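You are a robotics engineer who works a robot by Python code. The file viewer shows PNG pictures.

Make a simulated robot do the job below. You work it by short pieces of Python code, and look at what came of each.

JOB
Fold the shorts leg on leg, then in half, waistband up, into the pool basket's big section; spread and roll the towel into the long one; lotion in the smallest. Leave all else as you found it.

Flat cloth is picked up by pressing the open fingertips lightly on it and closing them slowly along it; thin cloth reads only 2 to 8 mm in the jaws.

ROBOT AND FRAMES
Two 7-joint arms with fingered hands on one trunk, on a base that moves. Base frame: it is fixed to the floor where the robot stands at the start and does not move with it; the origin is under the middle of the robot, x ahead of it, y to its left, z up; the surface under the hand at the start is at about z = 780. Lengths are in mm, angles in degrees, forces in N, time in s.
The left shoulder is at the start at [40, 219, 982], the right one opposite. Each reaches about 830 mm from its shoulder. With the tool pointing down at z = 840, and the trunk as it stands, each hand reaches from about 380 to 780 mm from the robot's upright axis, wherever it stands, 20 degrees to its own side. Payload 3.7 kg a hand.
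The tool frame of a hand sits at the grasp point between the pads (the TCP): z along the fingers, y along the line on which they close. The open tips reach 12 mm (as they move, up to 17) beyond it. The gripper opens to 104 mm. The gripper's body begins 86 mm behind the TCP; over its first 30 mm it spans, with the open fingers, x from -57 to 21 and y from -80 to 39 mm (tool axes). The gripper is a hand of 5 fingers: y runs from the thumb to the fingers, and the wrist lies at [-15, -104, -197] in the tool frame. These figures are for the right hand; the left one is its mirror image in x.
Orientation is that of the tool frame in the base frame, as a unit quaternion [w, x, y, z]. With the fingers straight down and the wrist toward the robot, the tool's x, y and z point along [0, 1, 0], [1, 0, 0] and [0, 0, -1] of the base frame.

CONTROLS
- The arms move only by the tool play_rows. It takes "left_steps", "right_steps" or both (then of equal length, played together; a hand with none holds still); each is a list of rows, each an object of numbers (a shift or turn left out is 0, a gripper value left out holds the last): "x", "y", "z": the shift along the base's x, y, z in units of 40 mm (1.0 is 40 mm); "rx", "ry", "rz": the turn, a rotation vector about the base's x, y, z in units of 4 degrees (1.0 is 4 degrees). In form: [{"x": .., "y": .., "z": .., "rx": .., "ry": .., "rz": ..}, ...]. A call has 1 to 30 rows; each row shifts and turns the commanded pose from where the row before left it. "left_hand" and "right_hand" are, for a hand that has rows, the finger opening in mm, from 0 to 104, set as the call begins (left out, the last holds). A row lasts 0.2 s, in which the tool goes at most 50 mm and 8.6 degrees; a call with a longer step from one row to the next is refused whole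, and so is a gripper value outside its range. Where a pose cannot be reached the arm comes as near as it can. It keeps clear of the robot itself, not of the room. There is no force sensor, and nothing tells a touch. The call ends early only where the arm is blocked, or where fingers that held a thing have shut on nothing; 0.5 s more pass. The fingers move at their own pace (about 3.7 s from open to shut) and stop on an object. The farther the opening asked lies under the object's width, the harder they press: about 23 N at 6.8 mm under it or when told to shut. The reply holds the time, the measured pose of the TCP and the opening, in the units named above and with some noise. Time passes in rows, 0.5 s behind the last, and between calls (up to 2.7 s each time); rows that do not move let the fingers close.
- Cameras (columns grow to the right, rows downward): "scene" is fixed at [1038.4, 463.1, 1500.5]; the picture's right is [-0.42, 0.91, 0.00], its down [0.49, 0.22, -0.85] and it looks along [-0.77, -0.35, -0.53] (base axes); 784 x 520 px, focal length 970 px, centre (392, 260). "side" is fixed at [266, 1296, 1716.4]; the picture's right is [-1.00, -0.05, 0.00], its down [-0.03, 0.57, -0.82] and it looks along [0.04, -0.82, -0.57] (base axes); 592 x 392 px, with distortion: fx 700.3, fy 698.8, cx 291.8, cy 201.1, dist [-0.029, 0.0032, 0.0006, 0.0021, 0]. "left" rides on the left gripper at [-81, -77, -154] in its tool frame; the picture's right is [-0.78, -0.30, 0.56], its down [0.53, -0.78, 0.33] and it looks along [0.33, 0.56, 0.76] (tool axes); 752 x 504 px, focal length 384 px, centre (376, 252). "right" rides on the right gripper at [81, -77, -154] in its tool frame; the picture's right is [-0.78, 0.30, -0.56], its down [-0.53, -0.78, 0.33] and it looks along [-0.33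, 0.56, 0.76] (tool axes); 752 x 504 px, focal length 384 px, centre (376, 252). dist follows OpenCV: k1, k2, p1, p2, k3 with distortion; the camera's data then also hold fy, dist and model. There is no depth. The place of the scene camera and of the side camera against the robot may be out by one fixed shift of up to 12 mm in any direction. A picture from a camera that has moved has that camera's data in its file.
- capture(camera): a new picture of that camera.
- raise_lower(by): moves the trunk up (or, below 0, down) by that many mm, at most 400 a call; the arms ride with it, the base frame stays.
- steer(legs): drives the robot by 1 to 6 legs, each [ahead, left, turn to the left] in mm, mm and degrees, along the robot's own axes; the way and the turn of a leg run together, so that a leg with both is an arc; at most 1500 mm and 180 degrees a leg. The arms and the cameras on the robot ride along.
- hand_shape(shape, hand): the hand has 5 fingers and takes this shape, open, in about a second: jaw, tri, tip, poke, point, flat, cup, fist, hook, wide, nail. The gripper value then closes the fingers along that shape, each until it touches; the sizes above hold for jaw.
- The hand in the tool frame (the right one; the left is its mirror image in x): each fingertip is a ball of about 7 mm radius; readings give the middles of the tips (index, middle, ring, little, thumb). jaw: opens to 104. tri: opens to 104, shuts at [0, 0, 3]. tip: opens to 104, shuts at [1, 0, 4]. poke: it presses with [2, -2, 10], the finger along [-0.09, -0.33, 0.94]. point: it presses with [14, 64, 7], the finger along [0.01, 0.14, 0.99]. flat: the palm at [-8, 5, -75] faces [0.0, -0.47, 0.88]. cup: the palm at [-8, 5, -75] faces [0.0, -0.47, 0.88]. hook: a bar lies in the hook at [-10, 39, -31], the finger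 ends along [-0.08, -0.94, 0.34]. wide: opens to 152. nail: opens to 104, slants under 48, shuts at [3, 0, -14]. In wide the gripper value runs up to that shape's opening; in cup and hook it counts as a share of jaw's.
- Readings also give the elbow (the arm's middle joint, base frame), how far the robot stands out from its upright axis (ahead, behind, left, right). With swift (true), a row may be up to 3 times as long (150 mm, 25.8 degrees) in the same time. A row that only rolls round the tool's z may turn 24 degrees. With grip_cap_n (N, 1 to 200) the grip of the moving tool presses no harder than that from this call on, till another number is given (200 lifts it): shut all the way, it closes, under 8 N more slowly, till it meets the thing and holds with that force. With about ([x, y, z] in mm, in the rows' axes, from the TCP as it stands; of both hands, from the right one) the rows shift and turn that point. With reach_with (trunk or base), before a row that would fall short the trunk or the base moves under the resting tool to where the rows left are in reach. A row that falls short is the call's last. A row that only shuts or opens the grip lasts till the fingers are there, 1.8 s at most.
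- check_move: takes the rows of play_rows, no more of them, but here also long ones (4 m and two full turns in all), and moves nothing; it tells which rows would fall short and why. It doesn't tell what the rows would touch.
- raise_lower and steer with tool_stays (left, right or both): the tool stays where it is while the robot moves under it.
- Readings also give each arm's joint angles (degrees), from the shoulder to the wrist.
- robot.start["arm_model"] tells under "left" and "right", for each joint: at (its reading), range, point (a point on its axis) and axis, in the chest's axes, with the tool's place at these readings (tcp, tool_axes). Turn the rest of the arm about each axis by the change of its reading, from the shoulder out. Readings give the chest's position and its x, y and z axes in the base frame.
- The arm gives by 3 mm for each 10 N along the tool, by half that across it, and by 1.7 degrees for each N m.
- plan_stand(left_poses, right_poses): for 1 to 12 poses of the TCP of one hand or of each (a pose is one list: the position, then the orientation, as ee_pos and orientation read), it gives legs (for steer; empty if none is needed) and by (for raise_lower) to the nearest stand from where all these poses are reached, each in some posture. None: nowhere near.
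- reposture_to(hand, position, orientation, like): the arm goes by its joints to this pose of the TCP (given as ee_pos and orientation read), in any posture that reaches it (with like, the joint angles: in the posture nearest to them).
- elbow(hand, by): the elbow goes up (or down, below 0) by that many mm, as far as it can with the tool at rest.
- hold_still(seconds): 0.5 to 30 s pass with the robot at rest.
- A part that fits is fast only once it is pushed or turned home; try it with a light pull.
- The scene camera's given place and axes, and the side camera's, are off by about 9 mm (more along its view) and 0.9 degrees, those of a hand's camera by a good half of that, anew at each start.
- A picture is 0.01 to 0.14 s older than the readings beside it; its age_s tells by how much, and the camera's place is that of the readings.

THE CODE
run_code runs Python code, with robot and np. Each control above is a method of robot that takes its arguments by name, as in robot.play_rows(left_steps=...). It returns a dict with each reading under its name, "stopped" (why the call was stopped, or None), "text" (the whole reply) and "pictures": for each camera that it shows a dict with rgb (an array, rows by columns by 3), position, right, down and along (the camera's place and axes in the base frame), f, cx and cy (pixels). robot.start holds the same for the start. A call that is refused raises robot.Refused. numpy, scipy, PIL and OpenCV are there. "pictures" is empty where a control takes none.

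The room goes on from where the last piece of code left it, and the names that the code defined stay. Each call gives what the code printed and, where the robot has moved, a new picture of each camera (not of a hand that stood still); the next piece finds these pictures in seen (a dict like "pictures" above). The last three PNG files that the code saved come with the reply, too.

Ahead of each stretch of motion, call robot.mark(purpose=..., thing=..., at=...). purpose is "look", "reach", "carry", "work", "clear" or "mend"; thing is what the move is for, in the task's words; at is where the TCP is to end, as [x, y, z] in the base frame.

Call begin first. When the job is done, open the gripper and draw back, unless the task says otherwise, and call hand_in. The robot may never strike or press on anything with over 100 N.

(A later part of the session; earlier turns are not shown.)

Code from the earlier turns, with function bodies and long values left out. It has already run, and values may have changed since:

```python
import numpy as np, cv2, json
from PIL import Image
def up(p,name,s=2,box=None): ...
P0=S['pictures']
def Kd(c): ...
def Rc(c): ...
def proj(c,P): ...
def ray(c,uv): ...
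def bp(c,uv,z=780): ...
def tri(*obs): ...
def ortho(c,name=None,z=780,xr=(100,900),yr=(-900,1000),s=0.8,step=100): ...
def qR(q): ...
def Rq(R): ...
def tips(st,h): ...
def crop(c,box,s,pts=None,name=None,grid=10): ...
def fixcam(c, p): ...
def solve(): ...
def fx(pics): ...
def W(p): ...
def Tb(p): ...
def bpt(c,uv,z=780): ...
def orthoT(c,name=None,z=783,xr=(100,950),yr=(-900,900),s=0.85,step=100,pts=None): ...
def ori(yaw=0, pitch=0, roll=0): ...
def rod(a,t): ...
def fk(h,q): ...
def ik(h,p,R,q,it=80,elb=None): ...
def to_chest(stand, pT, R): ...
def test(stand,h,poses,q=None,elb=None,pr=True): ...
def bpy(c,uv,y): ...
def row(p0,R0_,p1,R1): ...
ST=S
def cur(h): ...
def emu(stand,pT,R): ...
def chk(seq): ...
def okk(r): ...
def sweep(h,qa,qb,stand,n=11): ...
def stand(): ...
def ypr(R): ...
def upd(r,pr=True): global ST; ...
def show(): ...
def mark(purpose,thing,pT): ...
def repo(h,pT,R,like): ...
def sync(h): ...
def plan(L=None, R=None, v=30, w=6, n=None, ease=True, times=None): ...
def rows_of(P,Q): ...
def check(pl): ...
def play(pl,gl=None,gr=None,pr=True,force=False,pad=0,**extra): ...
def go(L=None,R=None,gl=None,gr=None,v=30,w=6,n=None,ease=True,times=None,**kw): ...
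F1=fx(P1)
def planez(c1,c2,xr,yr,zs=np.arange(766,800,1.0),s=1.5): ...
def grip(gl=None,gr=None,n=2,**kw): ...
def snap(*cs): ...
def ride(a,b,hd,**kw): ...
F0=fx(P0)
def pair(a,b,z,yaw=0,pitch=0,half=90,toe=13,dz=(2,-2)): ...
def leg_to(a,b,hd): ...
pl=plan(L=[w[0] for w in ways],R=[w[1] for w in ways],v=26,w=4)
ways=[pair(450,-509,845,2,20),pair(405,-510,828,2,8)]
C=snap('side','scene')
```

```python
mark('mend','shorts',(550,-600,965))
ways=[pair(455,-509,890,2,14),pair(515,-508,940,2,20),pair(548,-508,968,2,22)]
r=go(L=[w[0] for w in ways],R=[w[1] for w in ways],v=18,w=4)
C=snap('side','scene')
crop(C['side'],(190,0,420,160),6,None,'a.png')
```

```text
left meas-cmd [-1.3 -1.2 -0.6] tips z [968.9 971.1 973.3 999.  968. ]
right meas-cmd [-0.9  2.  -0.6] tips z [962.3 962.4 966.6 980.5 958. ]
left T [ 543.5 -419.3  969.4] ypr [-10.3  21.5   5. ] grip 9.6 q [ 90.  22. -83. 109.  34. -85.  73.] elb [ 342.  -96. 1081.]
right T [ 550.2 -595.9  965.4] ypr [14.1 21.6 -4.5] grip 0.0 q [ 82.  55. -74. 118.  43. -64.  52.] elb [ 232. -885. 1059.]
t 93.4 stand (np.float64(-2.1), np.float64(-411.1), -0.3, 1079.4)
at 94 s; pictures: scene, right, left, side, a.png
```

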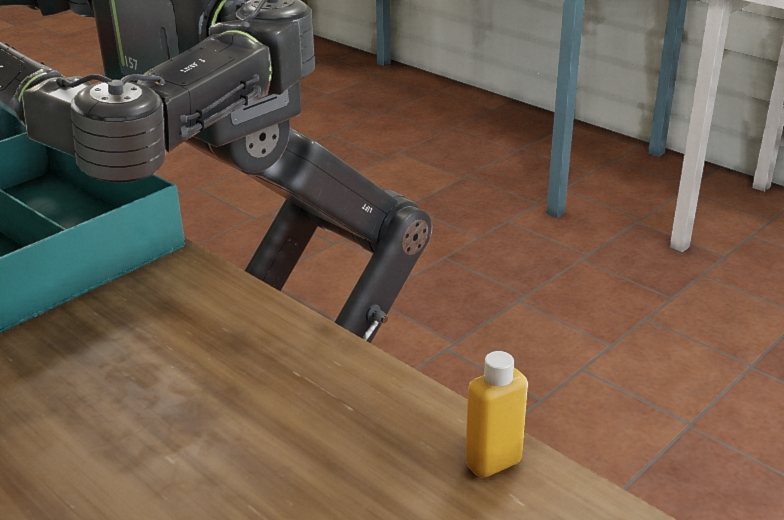

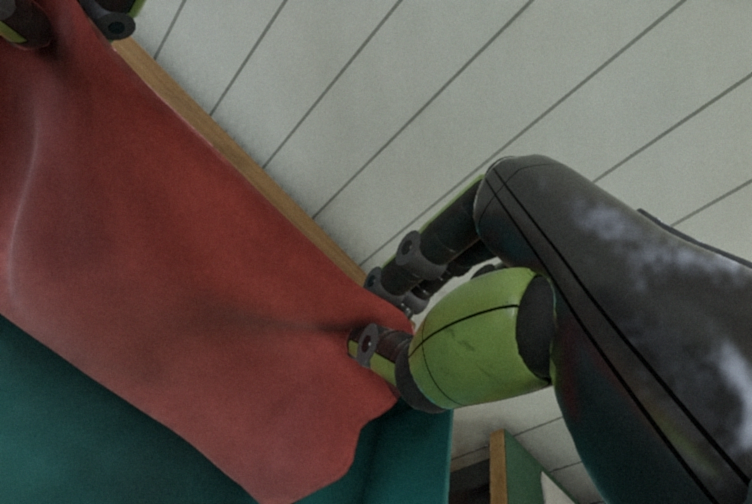

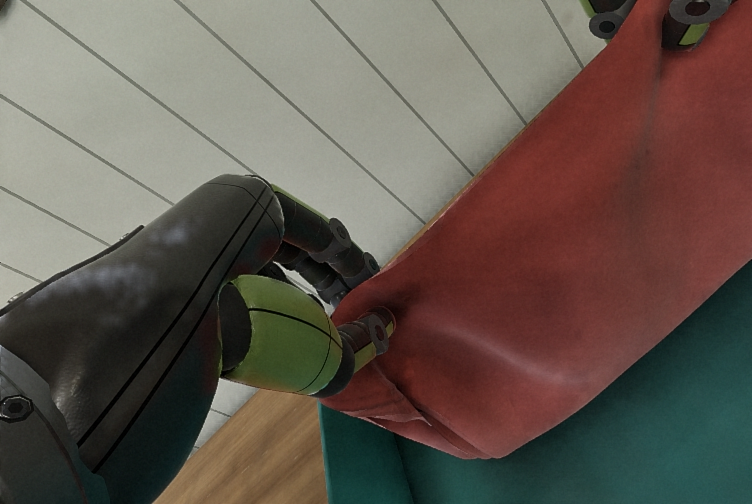

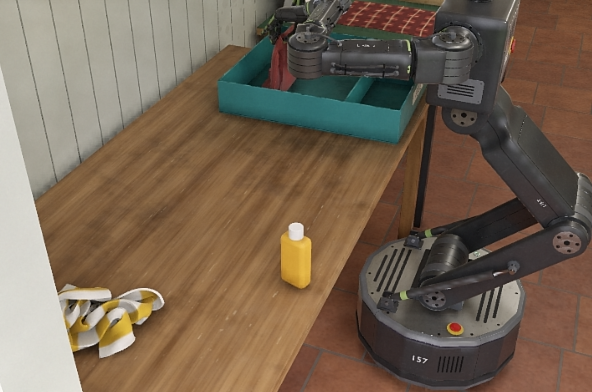

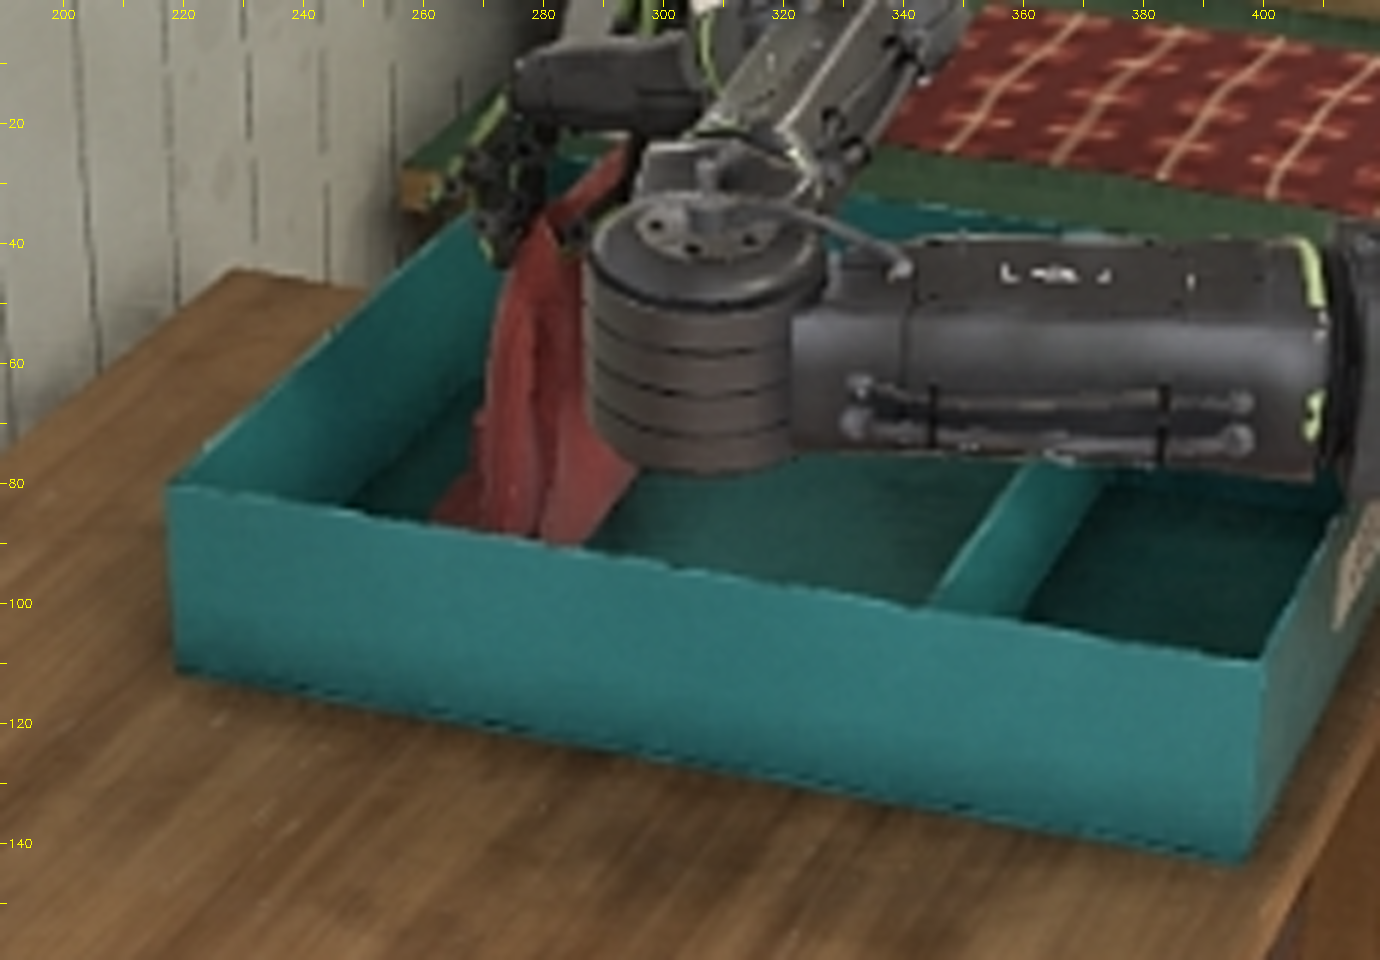

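```python
mark('carry','shorts',(408,-598,818))
ways=[pair(495,-508,925,2,22),pair(445,-509,870,2,18),pair(405,-510,822,2,8)]
r=go(L=[w[0] for w in ways],R=[w[1] for w in ways],v=18,w=4)
C=snap('side','scene')
crop(C['side'],(190,0,420,160),6,None,'a.png')
```

```text
left meas-cmd [ 0.1 -1.2  0.9] tips z [821.5 823.1 826.9 844.  824. ]
right meas-cmd [-1.1  2.2  0. ] tips z [815.7 815.5 819.6 833.3 815.2]
left T [ 402.  -421.3  824.9] ypr [-11.    8.4   1.8] grip 9.6 q [ 73.  22. -91. 127.  27. -96.  89.] elb [329. -98. 996.]
right T [ 407.1 -597.7  820. ] ypr [15.   8.1 -1.6] grip 0.0 q [ 63.  64. -80. 138.  30. -67.  66.] elb [ 175. -913. 1017.]
t 97.4 stand (np.float64(-2.0), np.float64(-411.0), -0.3, 1083.0)
at 97 s; pictures: scene, right, left, side, a.png
```

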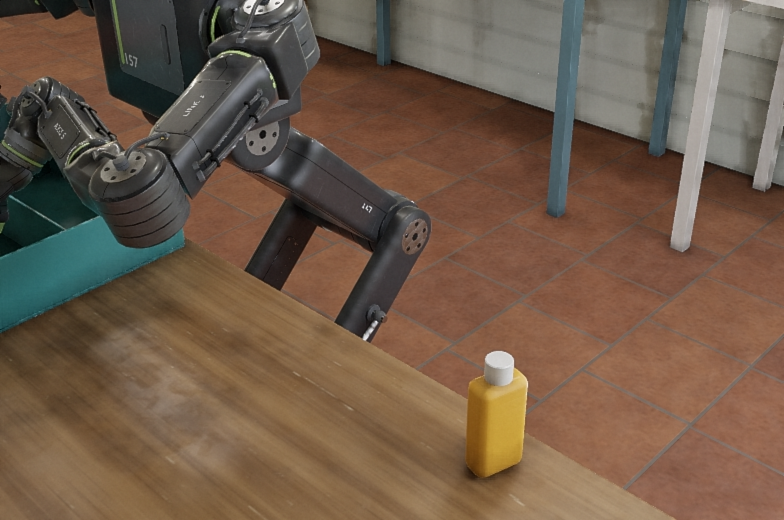

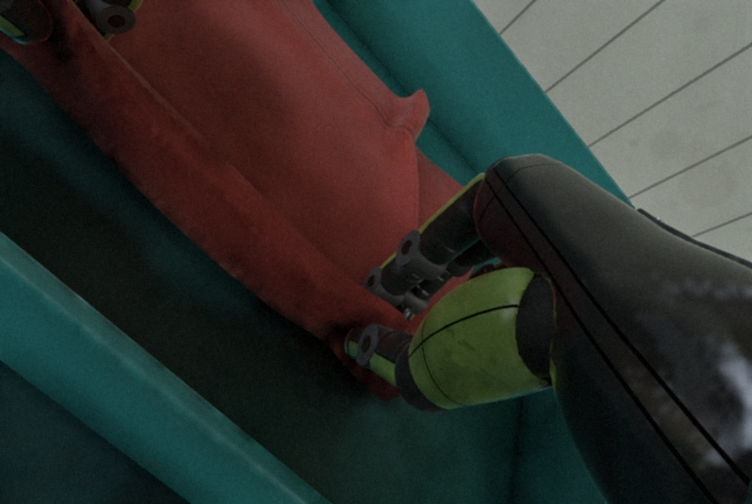

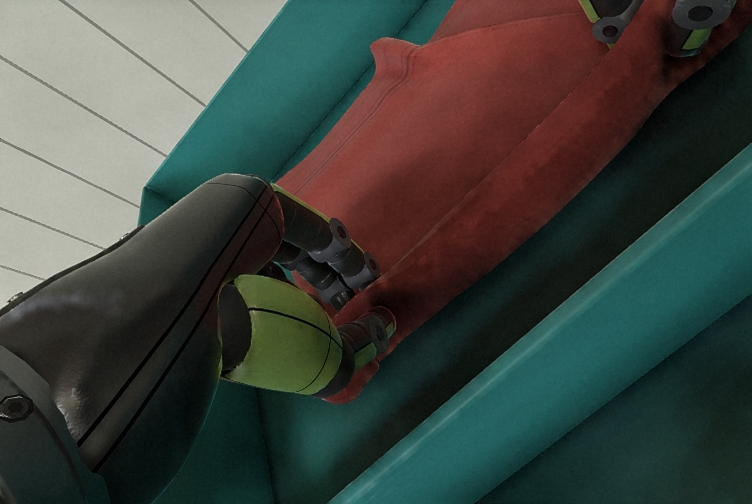

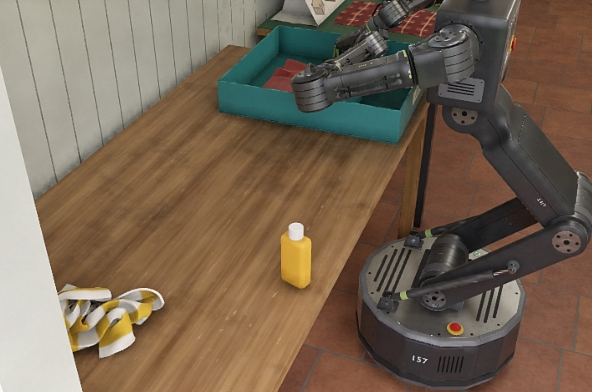

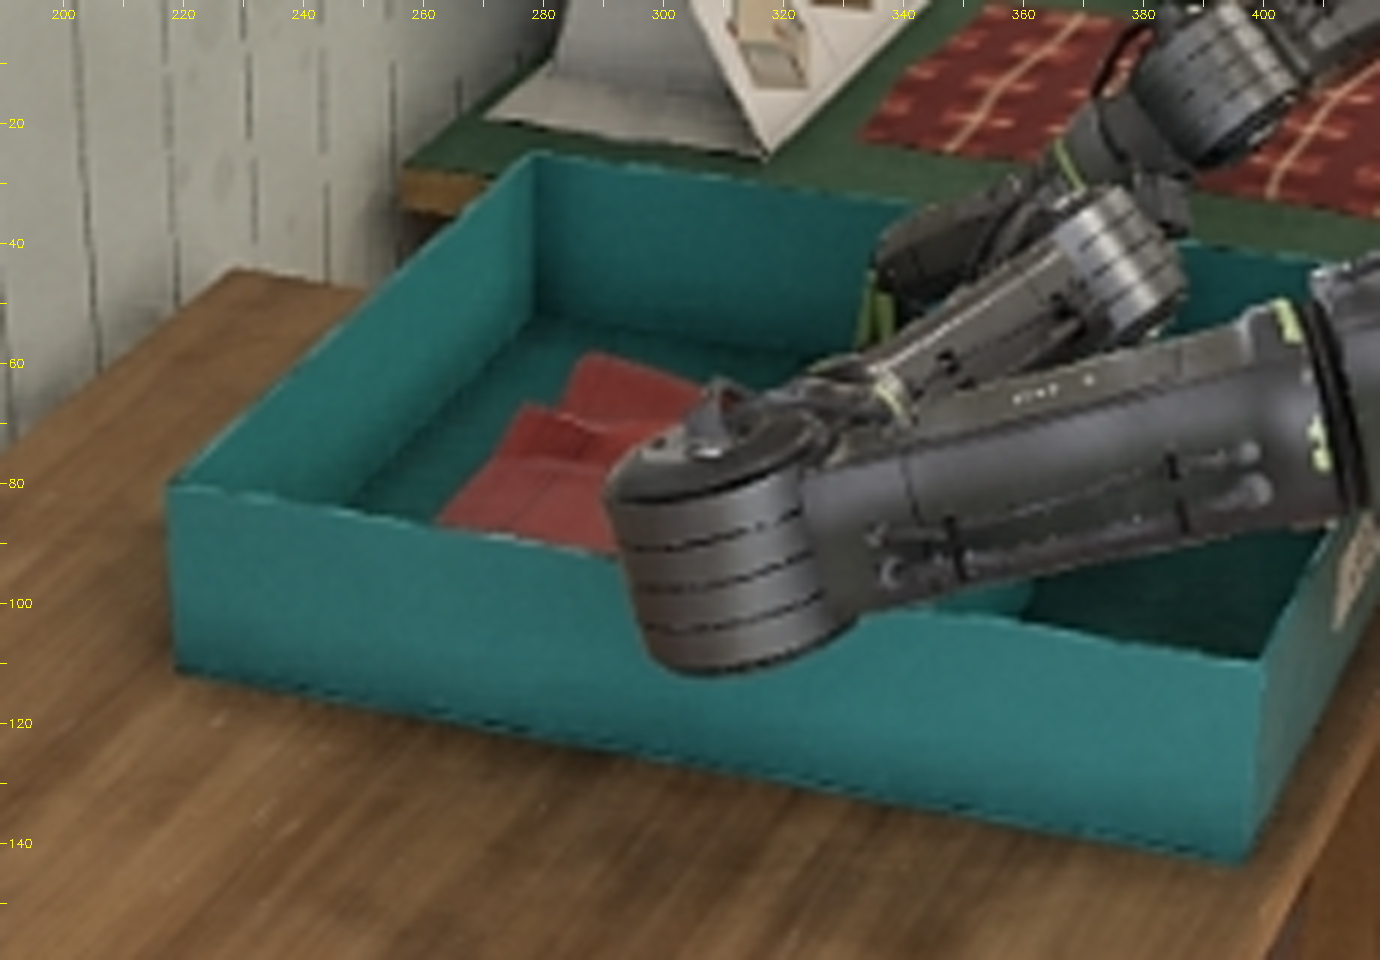

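```python
mark('clear','shorts',(470,-610,985))
ways=[pair(408,-510,820,2,4)]
r=go(L=[w[0] for w in ways],R=[w[1] for w in ways],gl=52,gr=52,n=3,pad=6,pr=False)
r=go(L=[((410,-418,880),None),((470,-330,985),ori(-15))],R=[((415,-602,876),None),((470,-620,985),ori(15))],v=26)
C=snap('side','scene')
crop(C['side'],(190,0,420,160),6,None,'a.png')
```

```text
left meas-cmd [-0.8  0.5  0.6] tips z [981.7 982.6 986.4 997.8 982.9]
right meas-cmd [-1.1  0.9  0. ] tips z [981.9 981.5 985.3 997.2 982. ]
left T [ 469.2 -329.5  985.6] ypr [-15.1   0.3   0.1] grip 51.8 q [ 88.  38. -68. 116.  65. -92.  59.] elb [ 304.  -19. 1084.]
right T [ 468.9 -619.1  985. ] ypr [14.9  0.2  0. ] grip 51.1 q [ 88.  58. -68. 118.  73. -82.  44.] elb [ 221. -894. 1086.]
t 102.1 stand (np.float64(-2.1), np.float64(-411.1), -0.3, 1084.9)
at 102 s; pictures: scene, right, left, side, a.png
```

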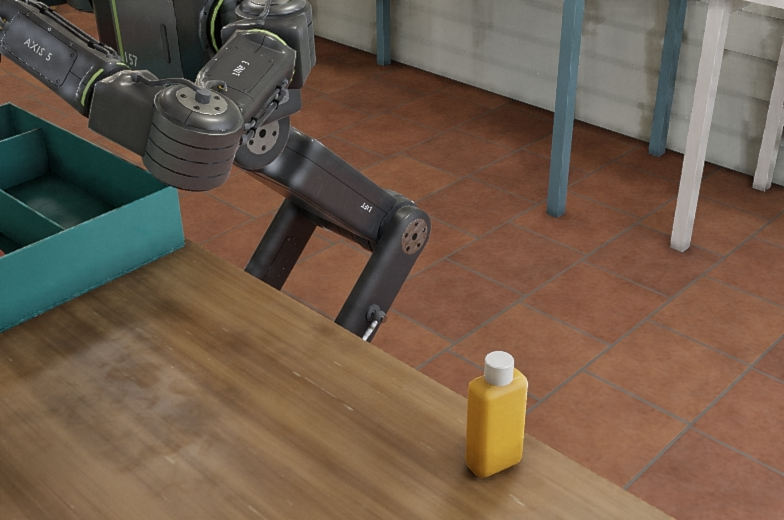

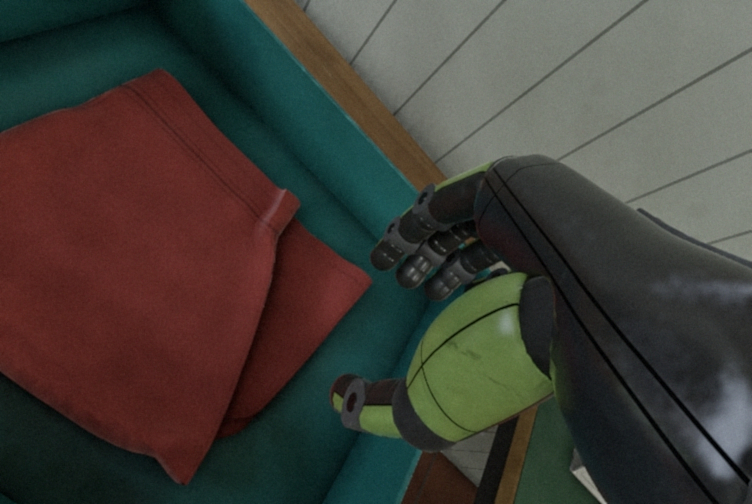

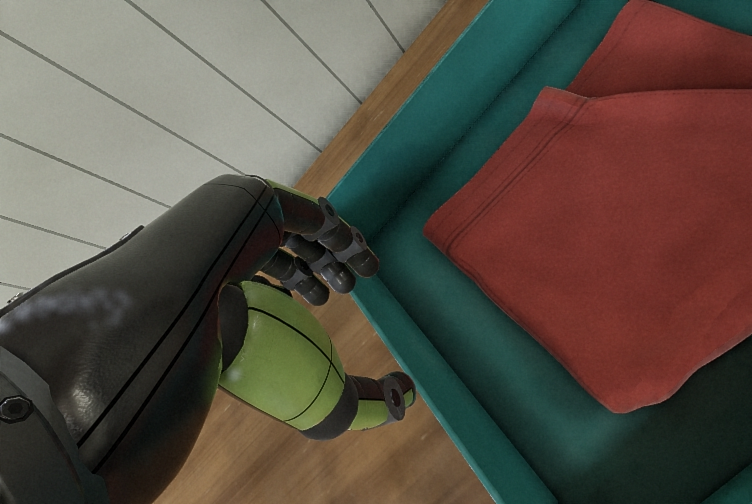

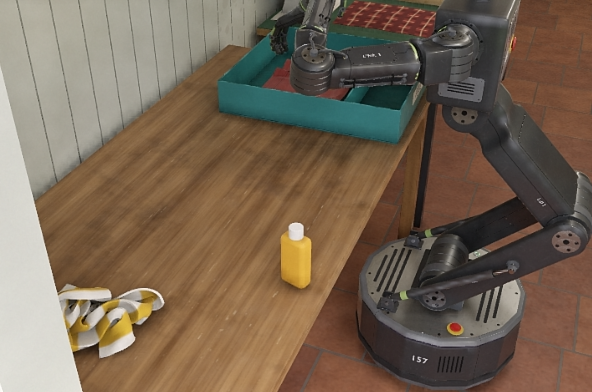

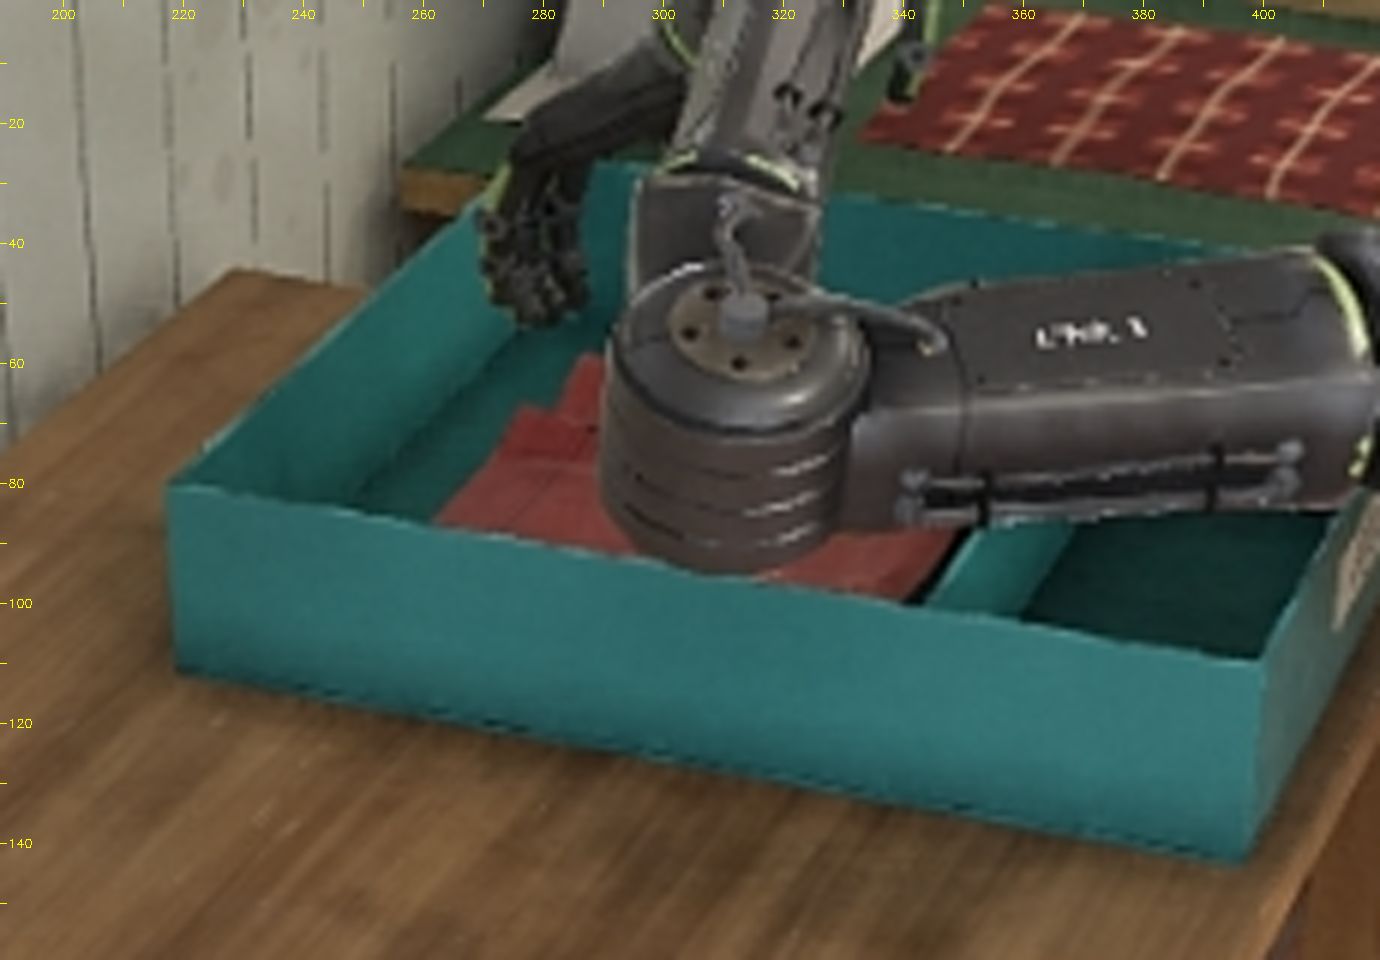

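```python
F=fx(seen);PS=dict(seen)
a=orthoT(F['left'],xr=(280,720),yr=(-780,-260),s=1.5,z=795,step=50);b=orthoT(F['right'],xr=(280,720),yr=(-780,-260),s=1.5,z=795,step=50)
Image.fromarray(np.hstack([a,b])).save('o1.png')
ims=[robot.capture(camera='side')['pictures']['side']['rgb'].astype(np.float32) for i in range(8)]
SA=dict(F['side']);SA['rgb']=np.mean(ims,0).round().astype(np.uint8)
crop(SA,(50,270,180,370),11,None,'a.png')
crop(F0['left'],(240,60,390,205),8,None,'b.png')
```

```text
at 102 s; pictures: o1.png, a.png, b.png
```

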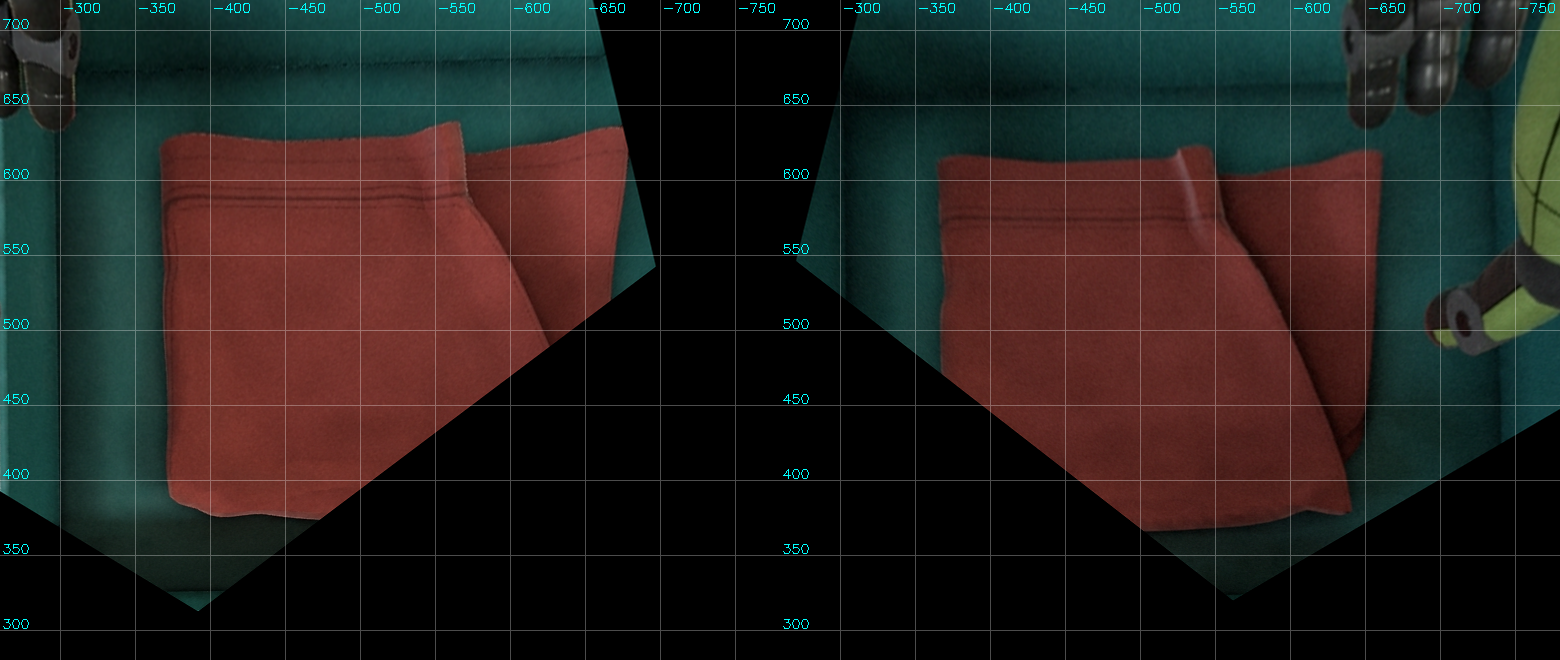

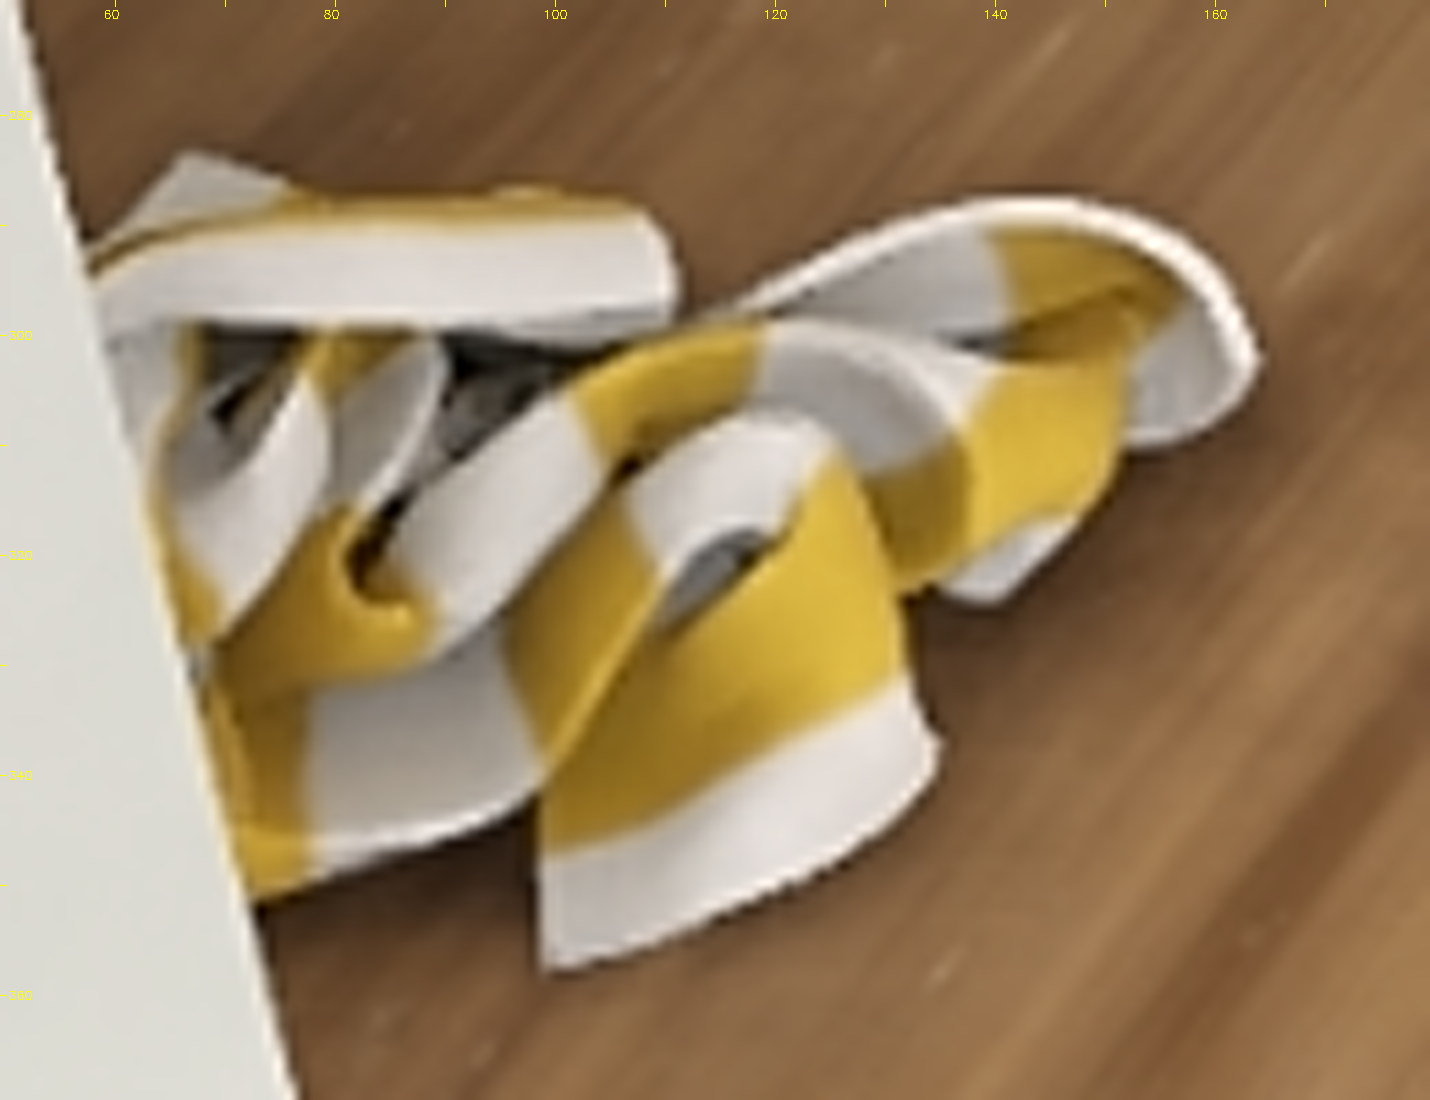

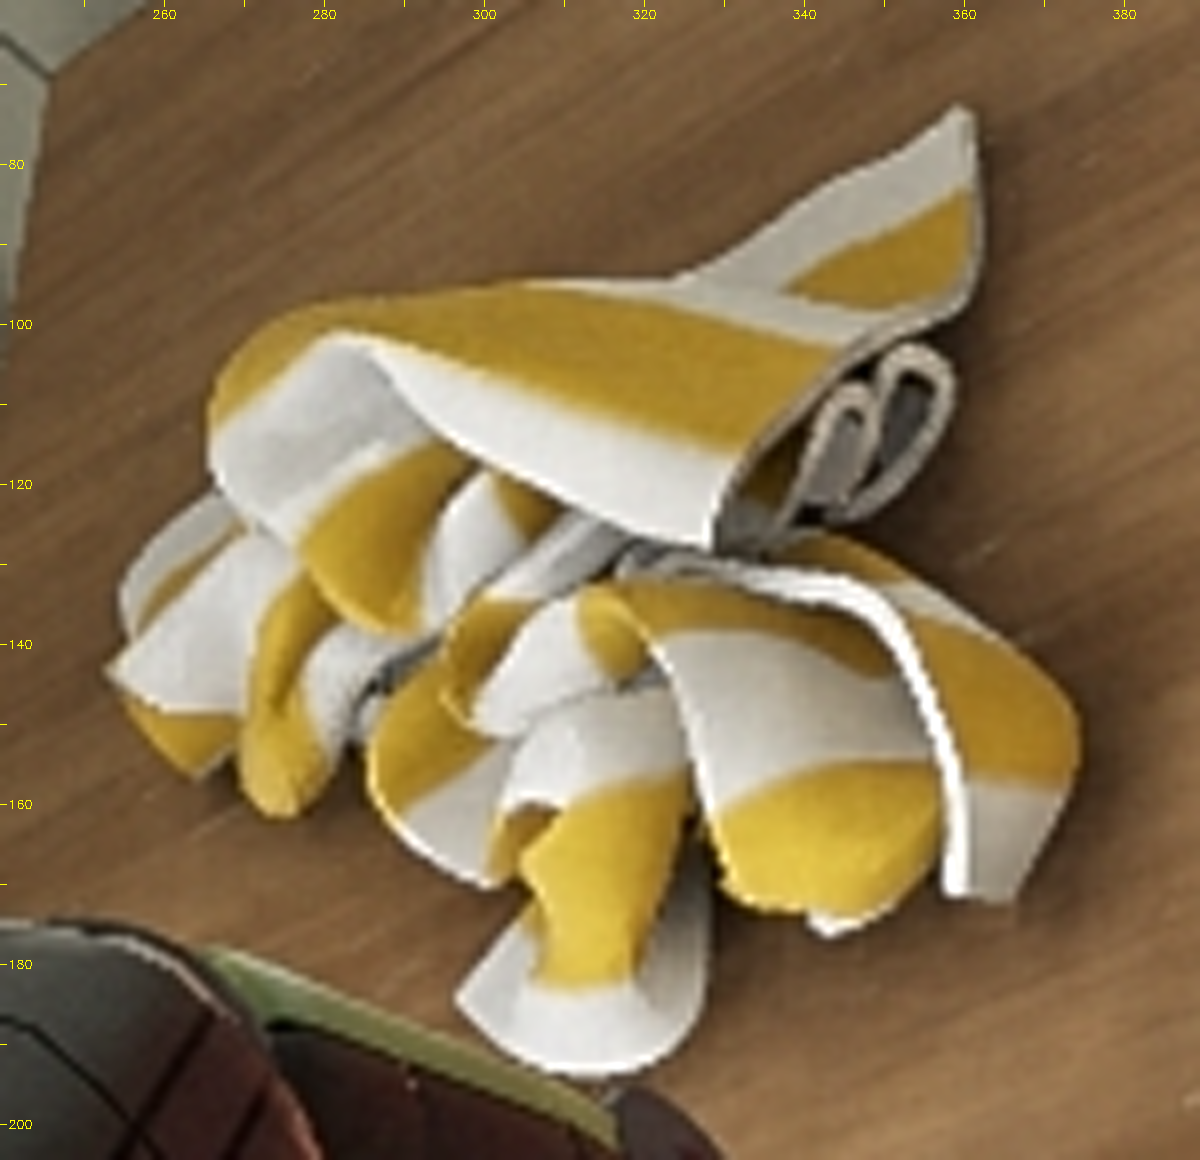

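```python
F0=fx(P0)
for n_,o_ in dict(B=[(SA,(99,357)),(F0['left'],(296.5,184))],C=[(SA,(164,302)),(F0['left'],(359,171))],Bfold=[(SA,(135,338)),(F0['left'],(316,193))],tip=[(SA,(140,324)),(F0['left'],(343,176))],A=[(SA,(67,283.5)),(F0['left'],(360,73))],hump=[(SA,(111,297)),(F0['left'],(328,127))]).items():
    p,e=tri(*o_);print(n_,Tb(p).round(0),e)
for uv in[(388,410),(388,450),(388,503)]: print('wall foot',bpt(F0['left'],uv,0))
ca=Tb(SA['position']);print('side cam',ca)
for uv in[(0,65),(82,391)]:
    d=Tb(ray(SA,uv)); print('edge at b=845',(ca+d*(845-ca[1])/d[1]).round(0),' b=945',(ca+d*(945-ca[1])/d[1]).round(0))
print('lotion',bpt(F1['left'],(503,238),781),bpt(F1['left'],(570,218),781))
```

```text
B [460. 630. 786.] [2.4, 2.4]
C [409. 485. 809.] [1.6, 1.6]
Bfold [417. 576. 797.] [0.6, 0.6]
tip [436. 532. 785.] [1.4, 1.4]
A [627. 493. 790.] [1.9, 1.9]
hump [496. 527. 828.] [2.7, 2.7]
wall foot [145.6 951.7   0. ]
wall foot [ 28.  958.4   0. ]
wall foot [-115.   966.6    0. ]
side cam [-167.13448986 1296.02821487 1707.03588161]
edge at b=845 [ 296.  845. 1449.]  b=945 [ 194.  945. 1506.]
edge at b=845 [ 297.  845. 1003.]  b=945 [ 194.  945. 1159.]
lotion [246.8 315.9 781. ] [195.8 330.3 781. ]
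at 102 s; pictures: none, as the robot has not moved
```

```python
s4=(0,215,4,1084)
pL=((440,635,905),ori(-20));pR=((405,440,915),ori(55))
print(chk([(s4,((470,300,985),ori(-15)),((470,10,985),ori(15))),(s4,pL,pR)])['text'][:200])
test(s4,'left',[pL,((450,620,795),ori(-40))],q=ST['left_joint angles'],elb=0)
test(s4,'right',[pR,((420,480,805),ori(75))],q=ST['right_joint angles'],elb=0)
mark('reach','towel',(450,620,800))
r=ride(*s4[:3])
r=go(L=[((450,520,960),ori(-15)),pL],R=[((430,270,985),ori(35)),pR],v=36,w=6,gl=44,gr=40)
```

```text
every row is in reach
left fingertips at the last pose, as now bent (base frame): [[455.0, -209.0, 901.0], [467.0, -196.0, 901.0], [478.0, -185.0, 905.0], [491.0, -175.0, 917.0], [410.0, -158.0, 902.0
left [440 635 905] err 0.0 q [ 75.  83. -70. 104.  92. -58.  -4.] elbow [ 99. 530.  -7.] wrist [379. 445.  18.]
left [450 620 795] err 0.0 q [ 78.  76. -93.  92. 110. -44. -39.] elbow [135. 520. -19.] wrist [413. 456. -92.]
right [405 440 915] err 0.0 q [ 90.  -3. -85.  89.  64. -68.  45.] elbow [ 356. -186.    0.] wrist [366. 106.  28.]
right [420 480 805] err 0.0 q [  90.  -11. -106.   70.   87.  -39.   14.] elbow [ 348. -144.   -7.] wrist [418. 131. -82.]
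left T [463.7 331.4 985.4] ypr [-10.6   0.2   0.1] grip 51.8 q [ 88.  38. -68. 116.  65. -92.  59.] elb [ 275.  630. 1084.]
right T [485.5  42.7 984.4] ypr [19.1  0.2 -0. ] grip 51.1 q [ 88.  58. -68. 118.  73. -82.  44.] elb [ 259. -248. 1086.]
t 105.8 stand (np.float64(-2.2), np.float64(213.6), 4.0, 1084.8)
left meas-cmd [-0.   0.2  0.1] tips z [901.3 901.  904.8 916.4 903. ]
right meas-cmd [0.5 0.7 0. ] tips z [910.6 911.3 915.4 926.6 911.8]
left T [440.  635.2 905.1] ypr [-20.1   0.1  -0.4] grip 44.0 q [ 69.  83. -64. 104.  91. -59.  -4.] elb [  62.  749. 1073.]
right T [405.5 440.7 915. ] ypr [55.  -0.1 -0.1] grip 40.3 q [ 89.  -3. -84.  90.  64. -69.  45.] elb [ 369.   53. 1083.]
t 110.2 stand (np.float64(-2.2), np.float64(213.7), 4.0, 1084.6)
at 110 s; pictures: scene, right, left, side
```

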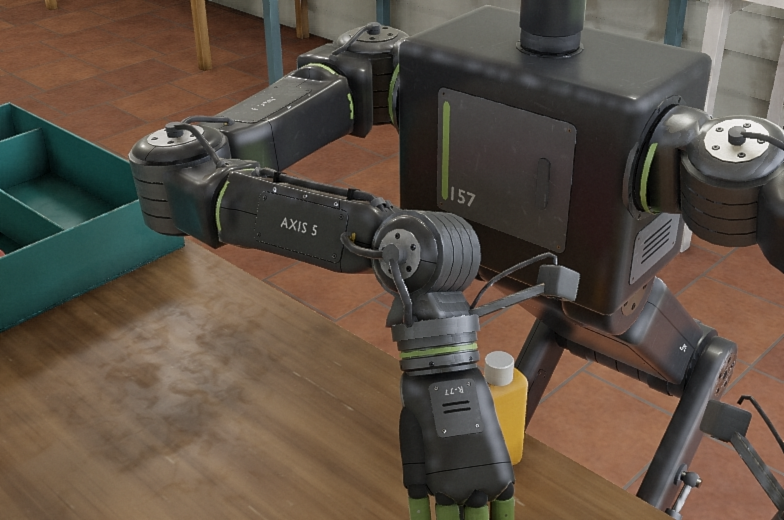

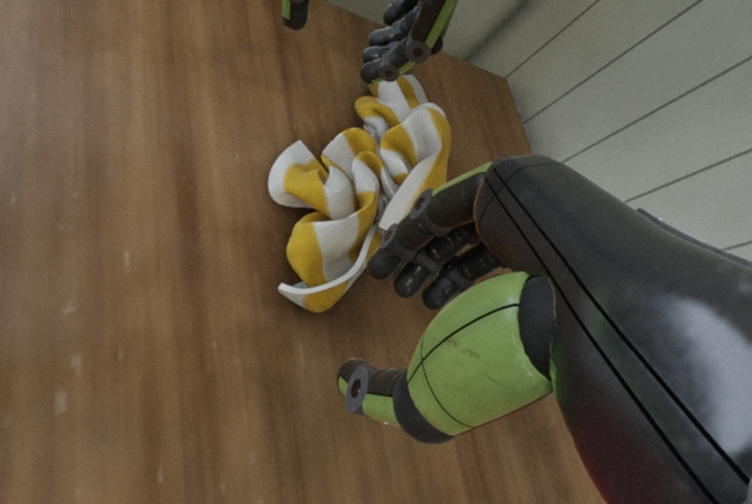

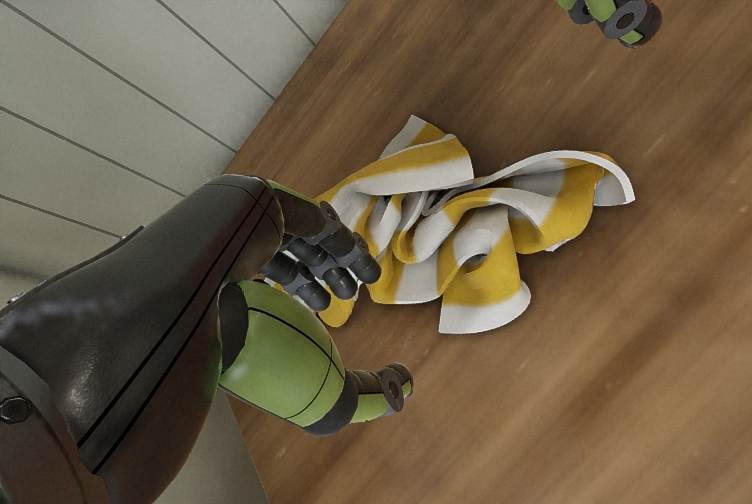

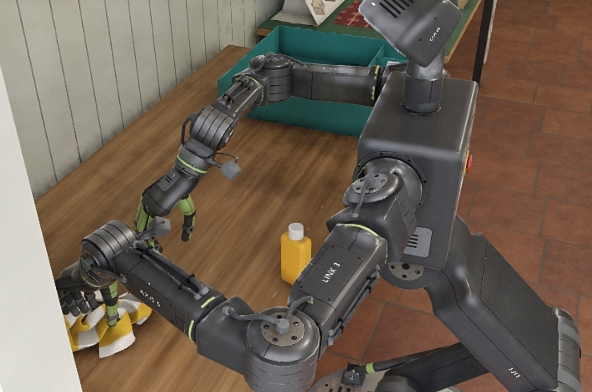

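```python
P5=dict(seen);F5=fx(P5)
crop(F5['left'],(340,100,660,350),4.5,None,'a.png');crop(F5['right'],(250,60,470,330),4.5,None,'b.png')
for n_,o_ in dict(B=[(SA,(99,357)),(F5['left'],(440,332)),(F5['right'],(300,141))],C=[(SA,(164,302)),(F5['left'],(634,199)),(F5['right'],(279,288))],Bfold=[(F5['left'],(530,293)),(F5['right'],(268,185))]).items():
    p,e=tri(*o_);print(n_,Tb(p).round(0),e)
a=orthoT(F5['left'],xr=(370,680),yr=(430,740),s=2.5,z=800,step=50);b=orthoT(F5['right'],xr=(370,680),yr=(430,740),s=2.5,z=800,step=50)
Image.fromarray(np.hstack([a,b])).save('o1.png')
```

```text
B [459. 631. 784.] [2.1, 6.4, 5.0]
C [411. 485. 805.] [2.5, 5.9, 4.4]
Bfold [420. 571. 798.] [8.1, 8.1]
at 110 s; pictures: a.png, b.png, o1.png
```

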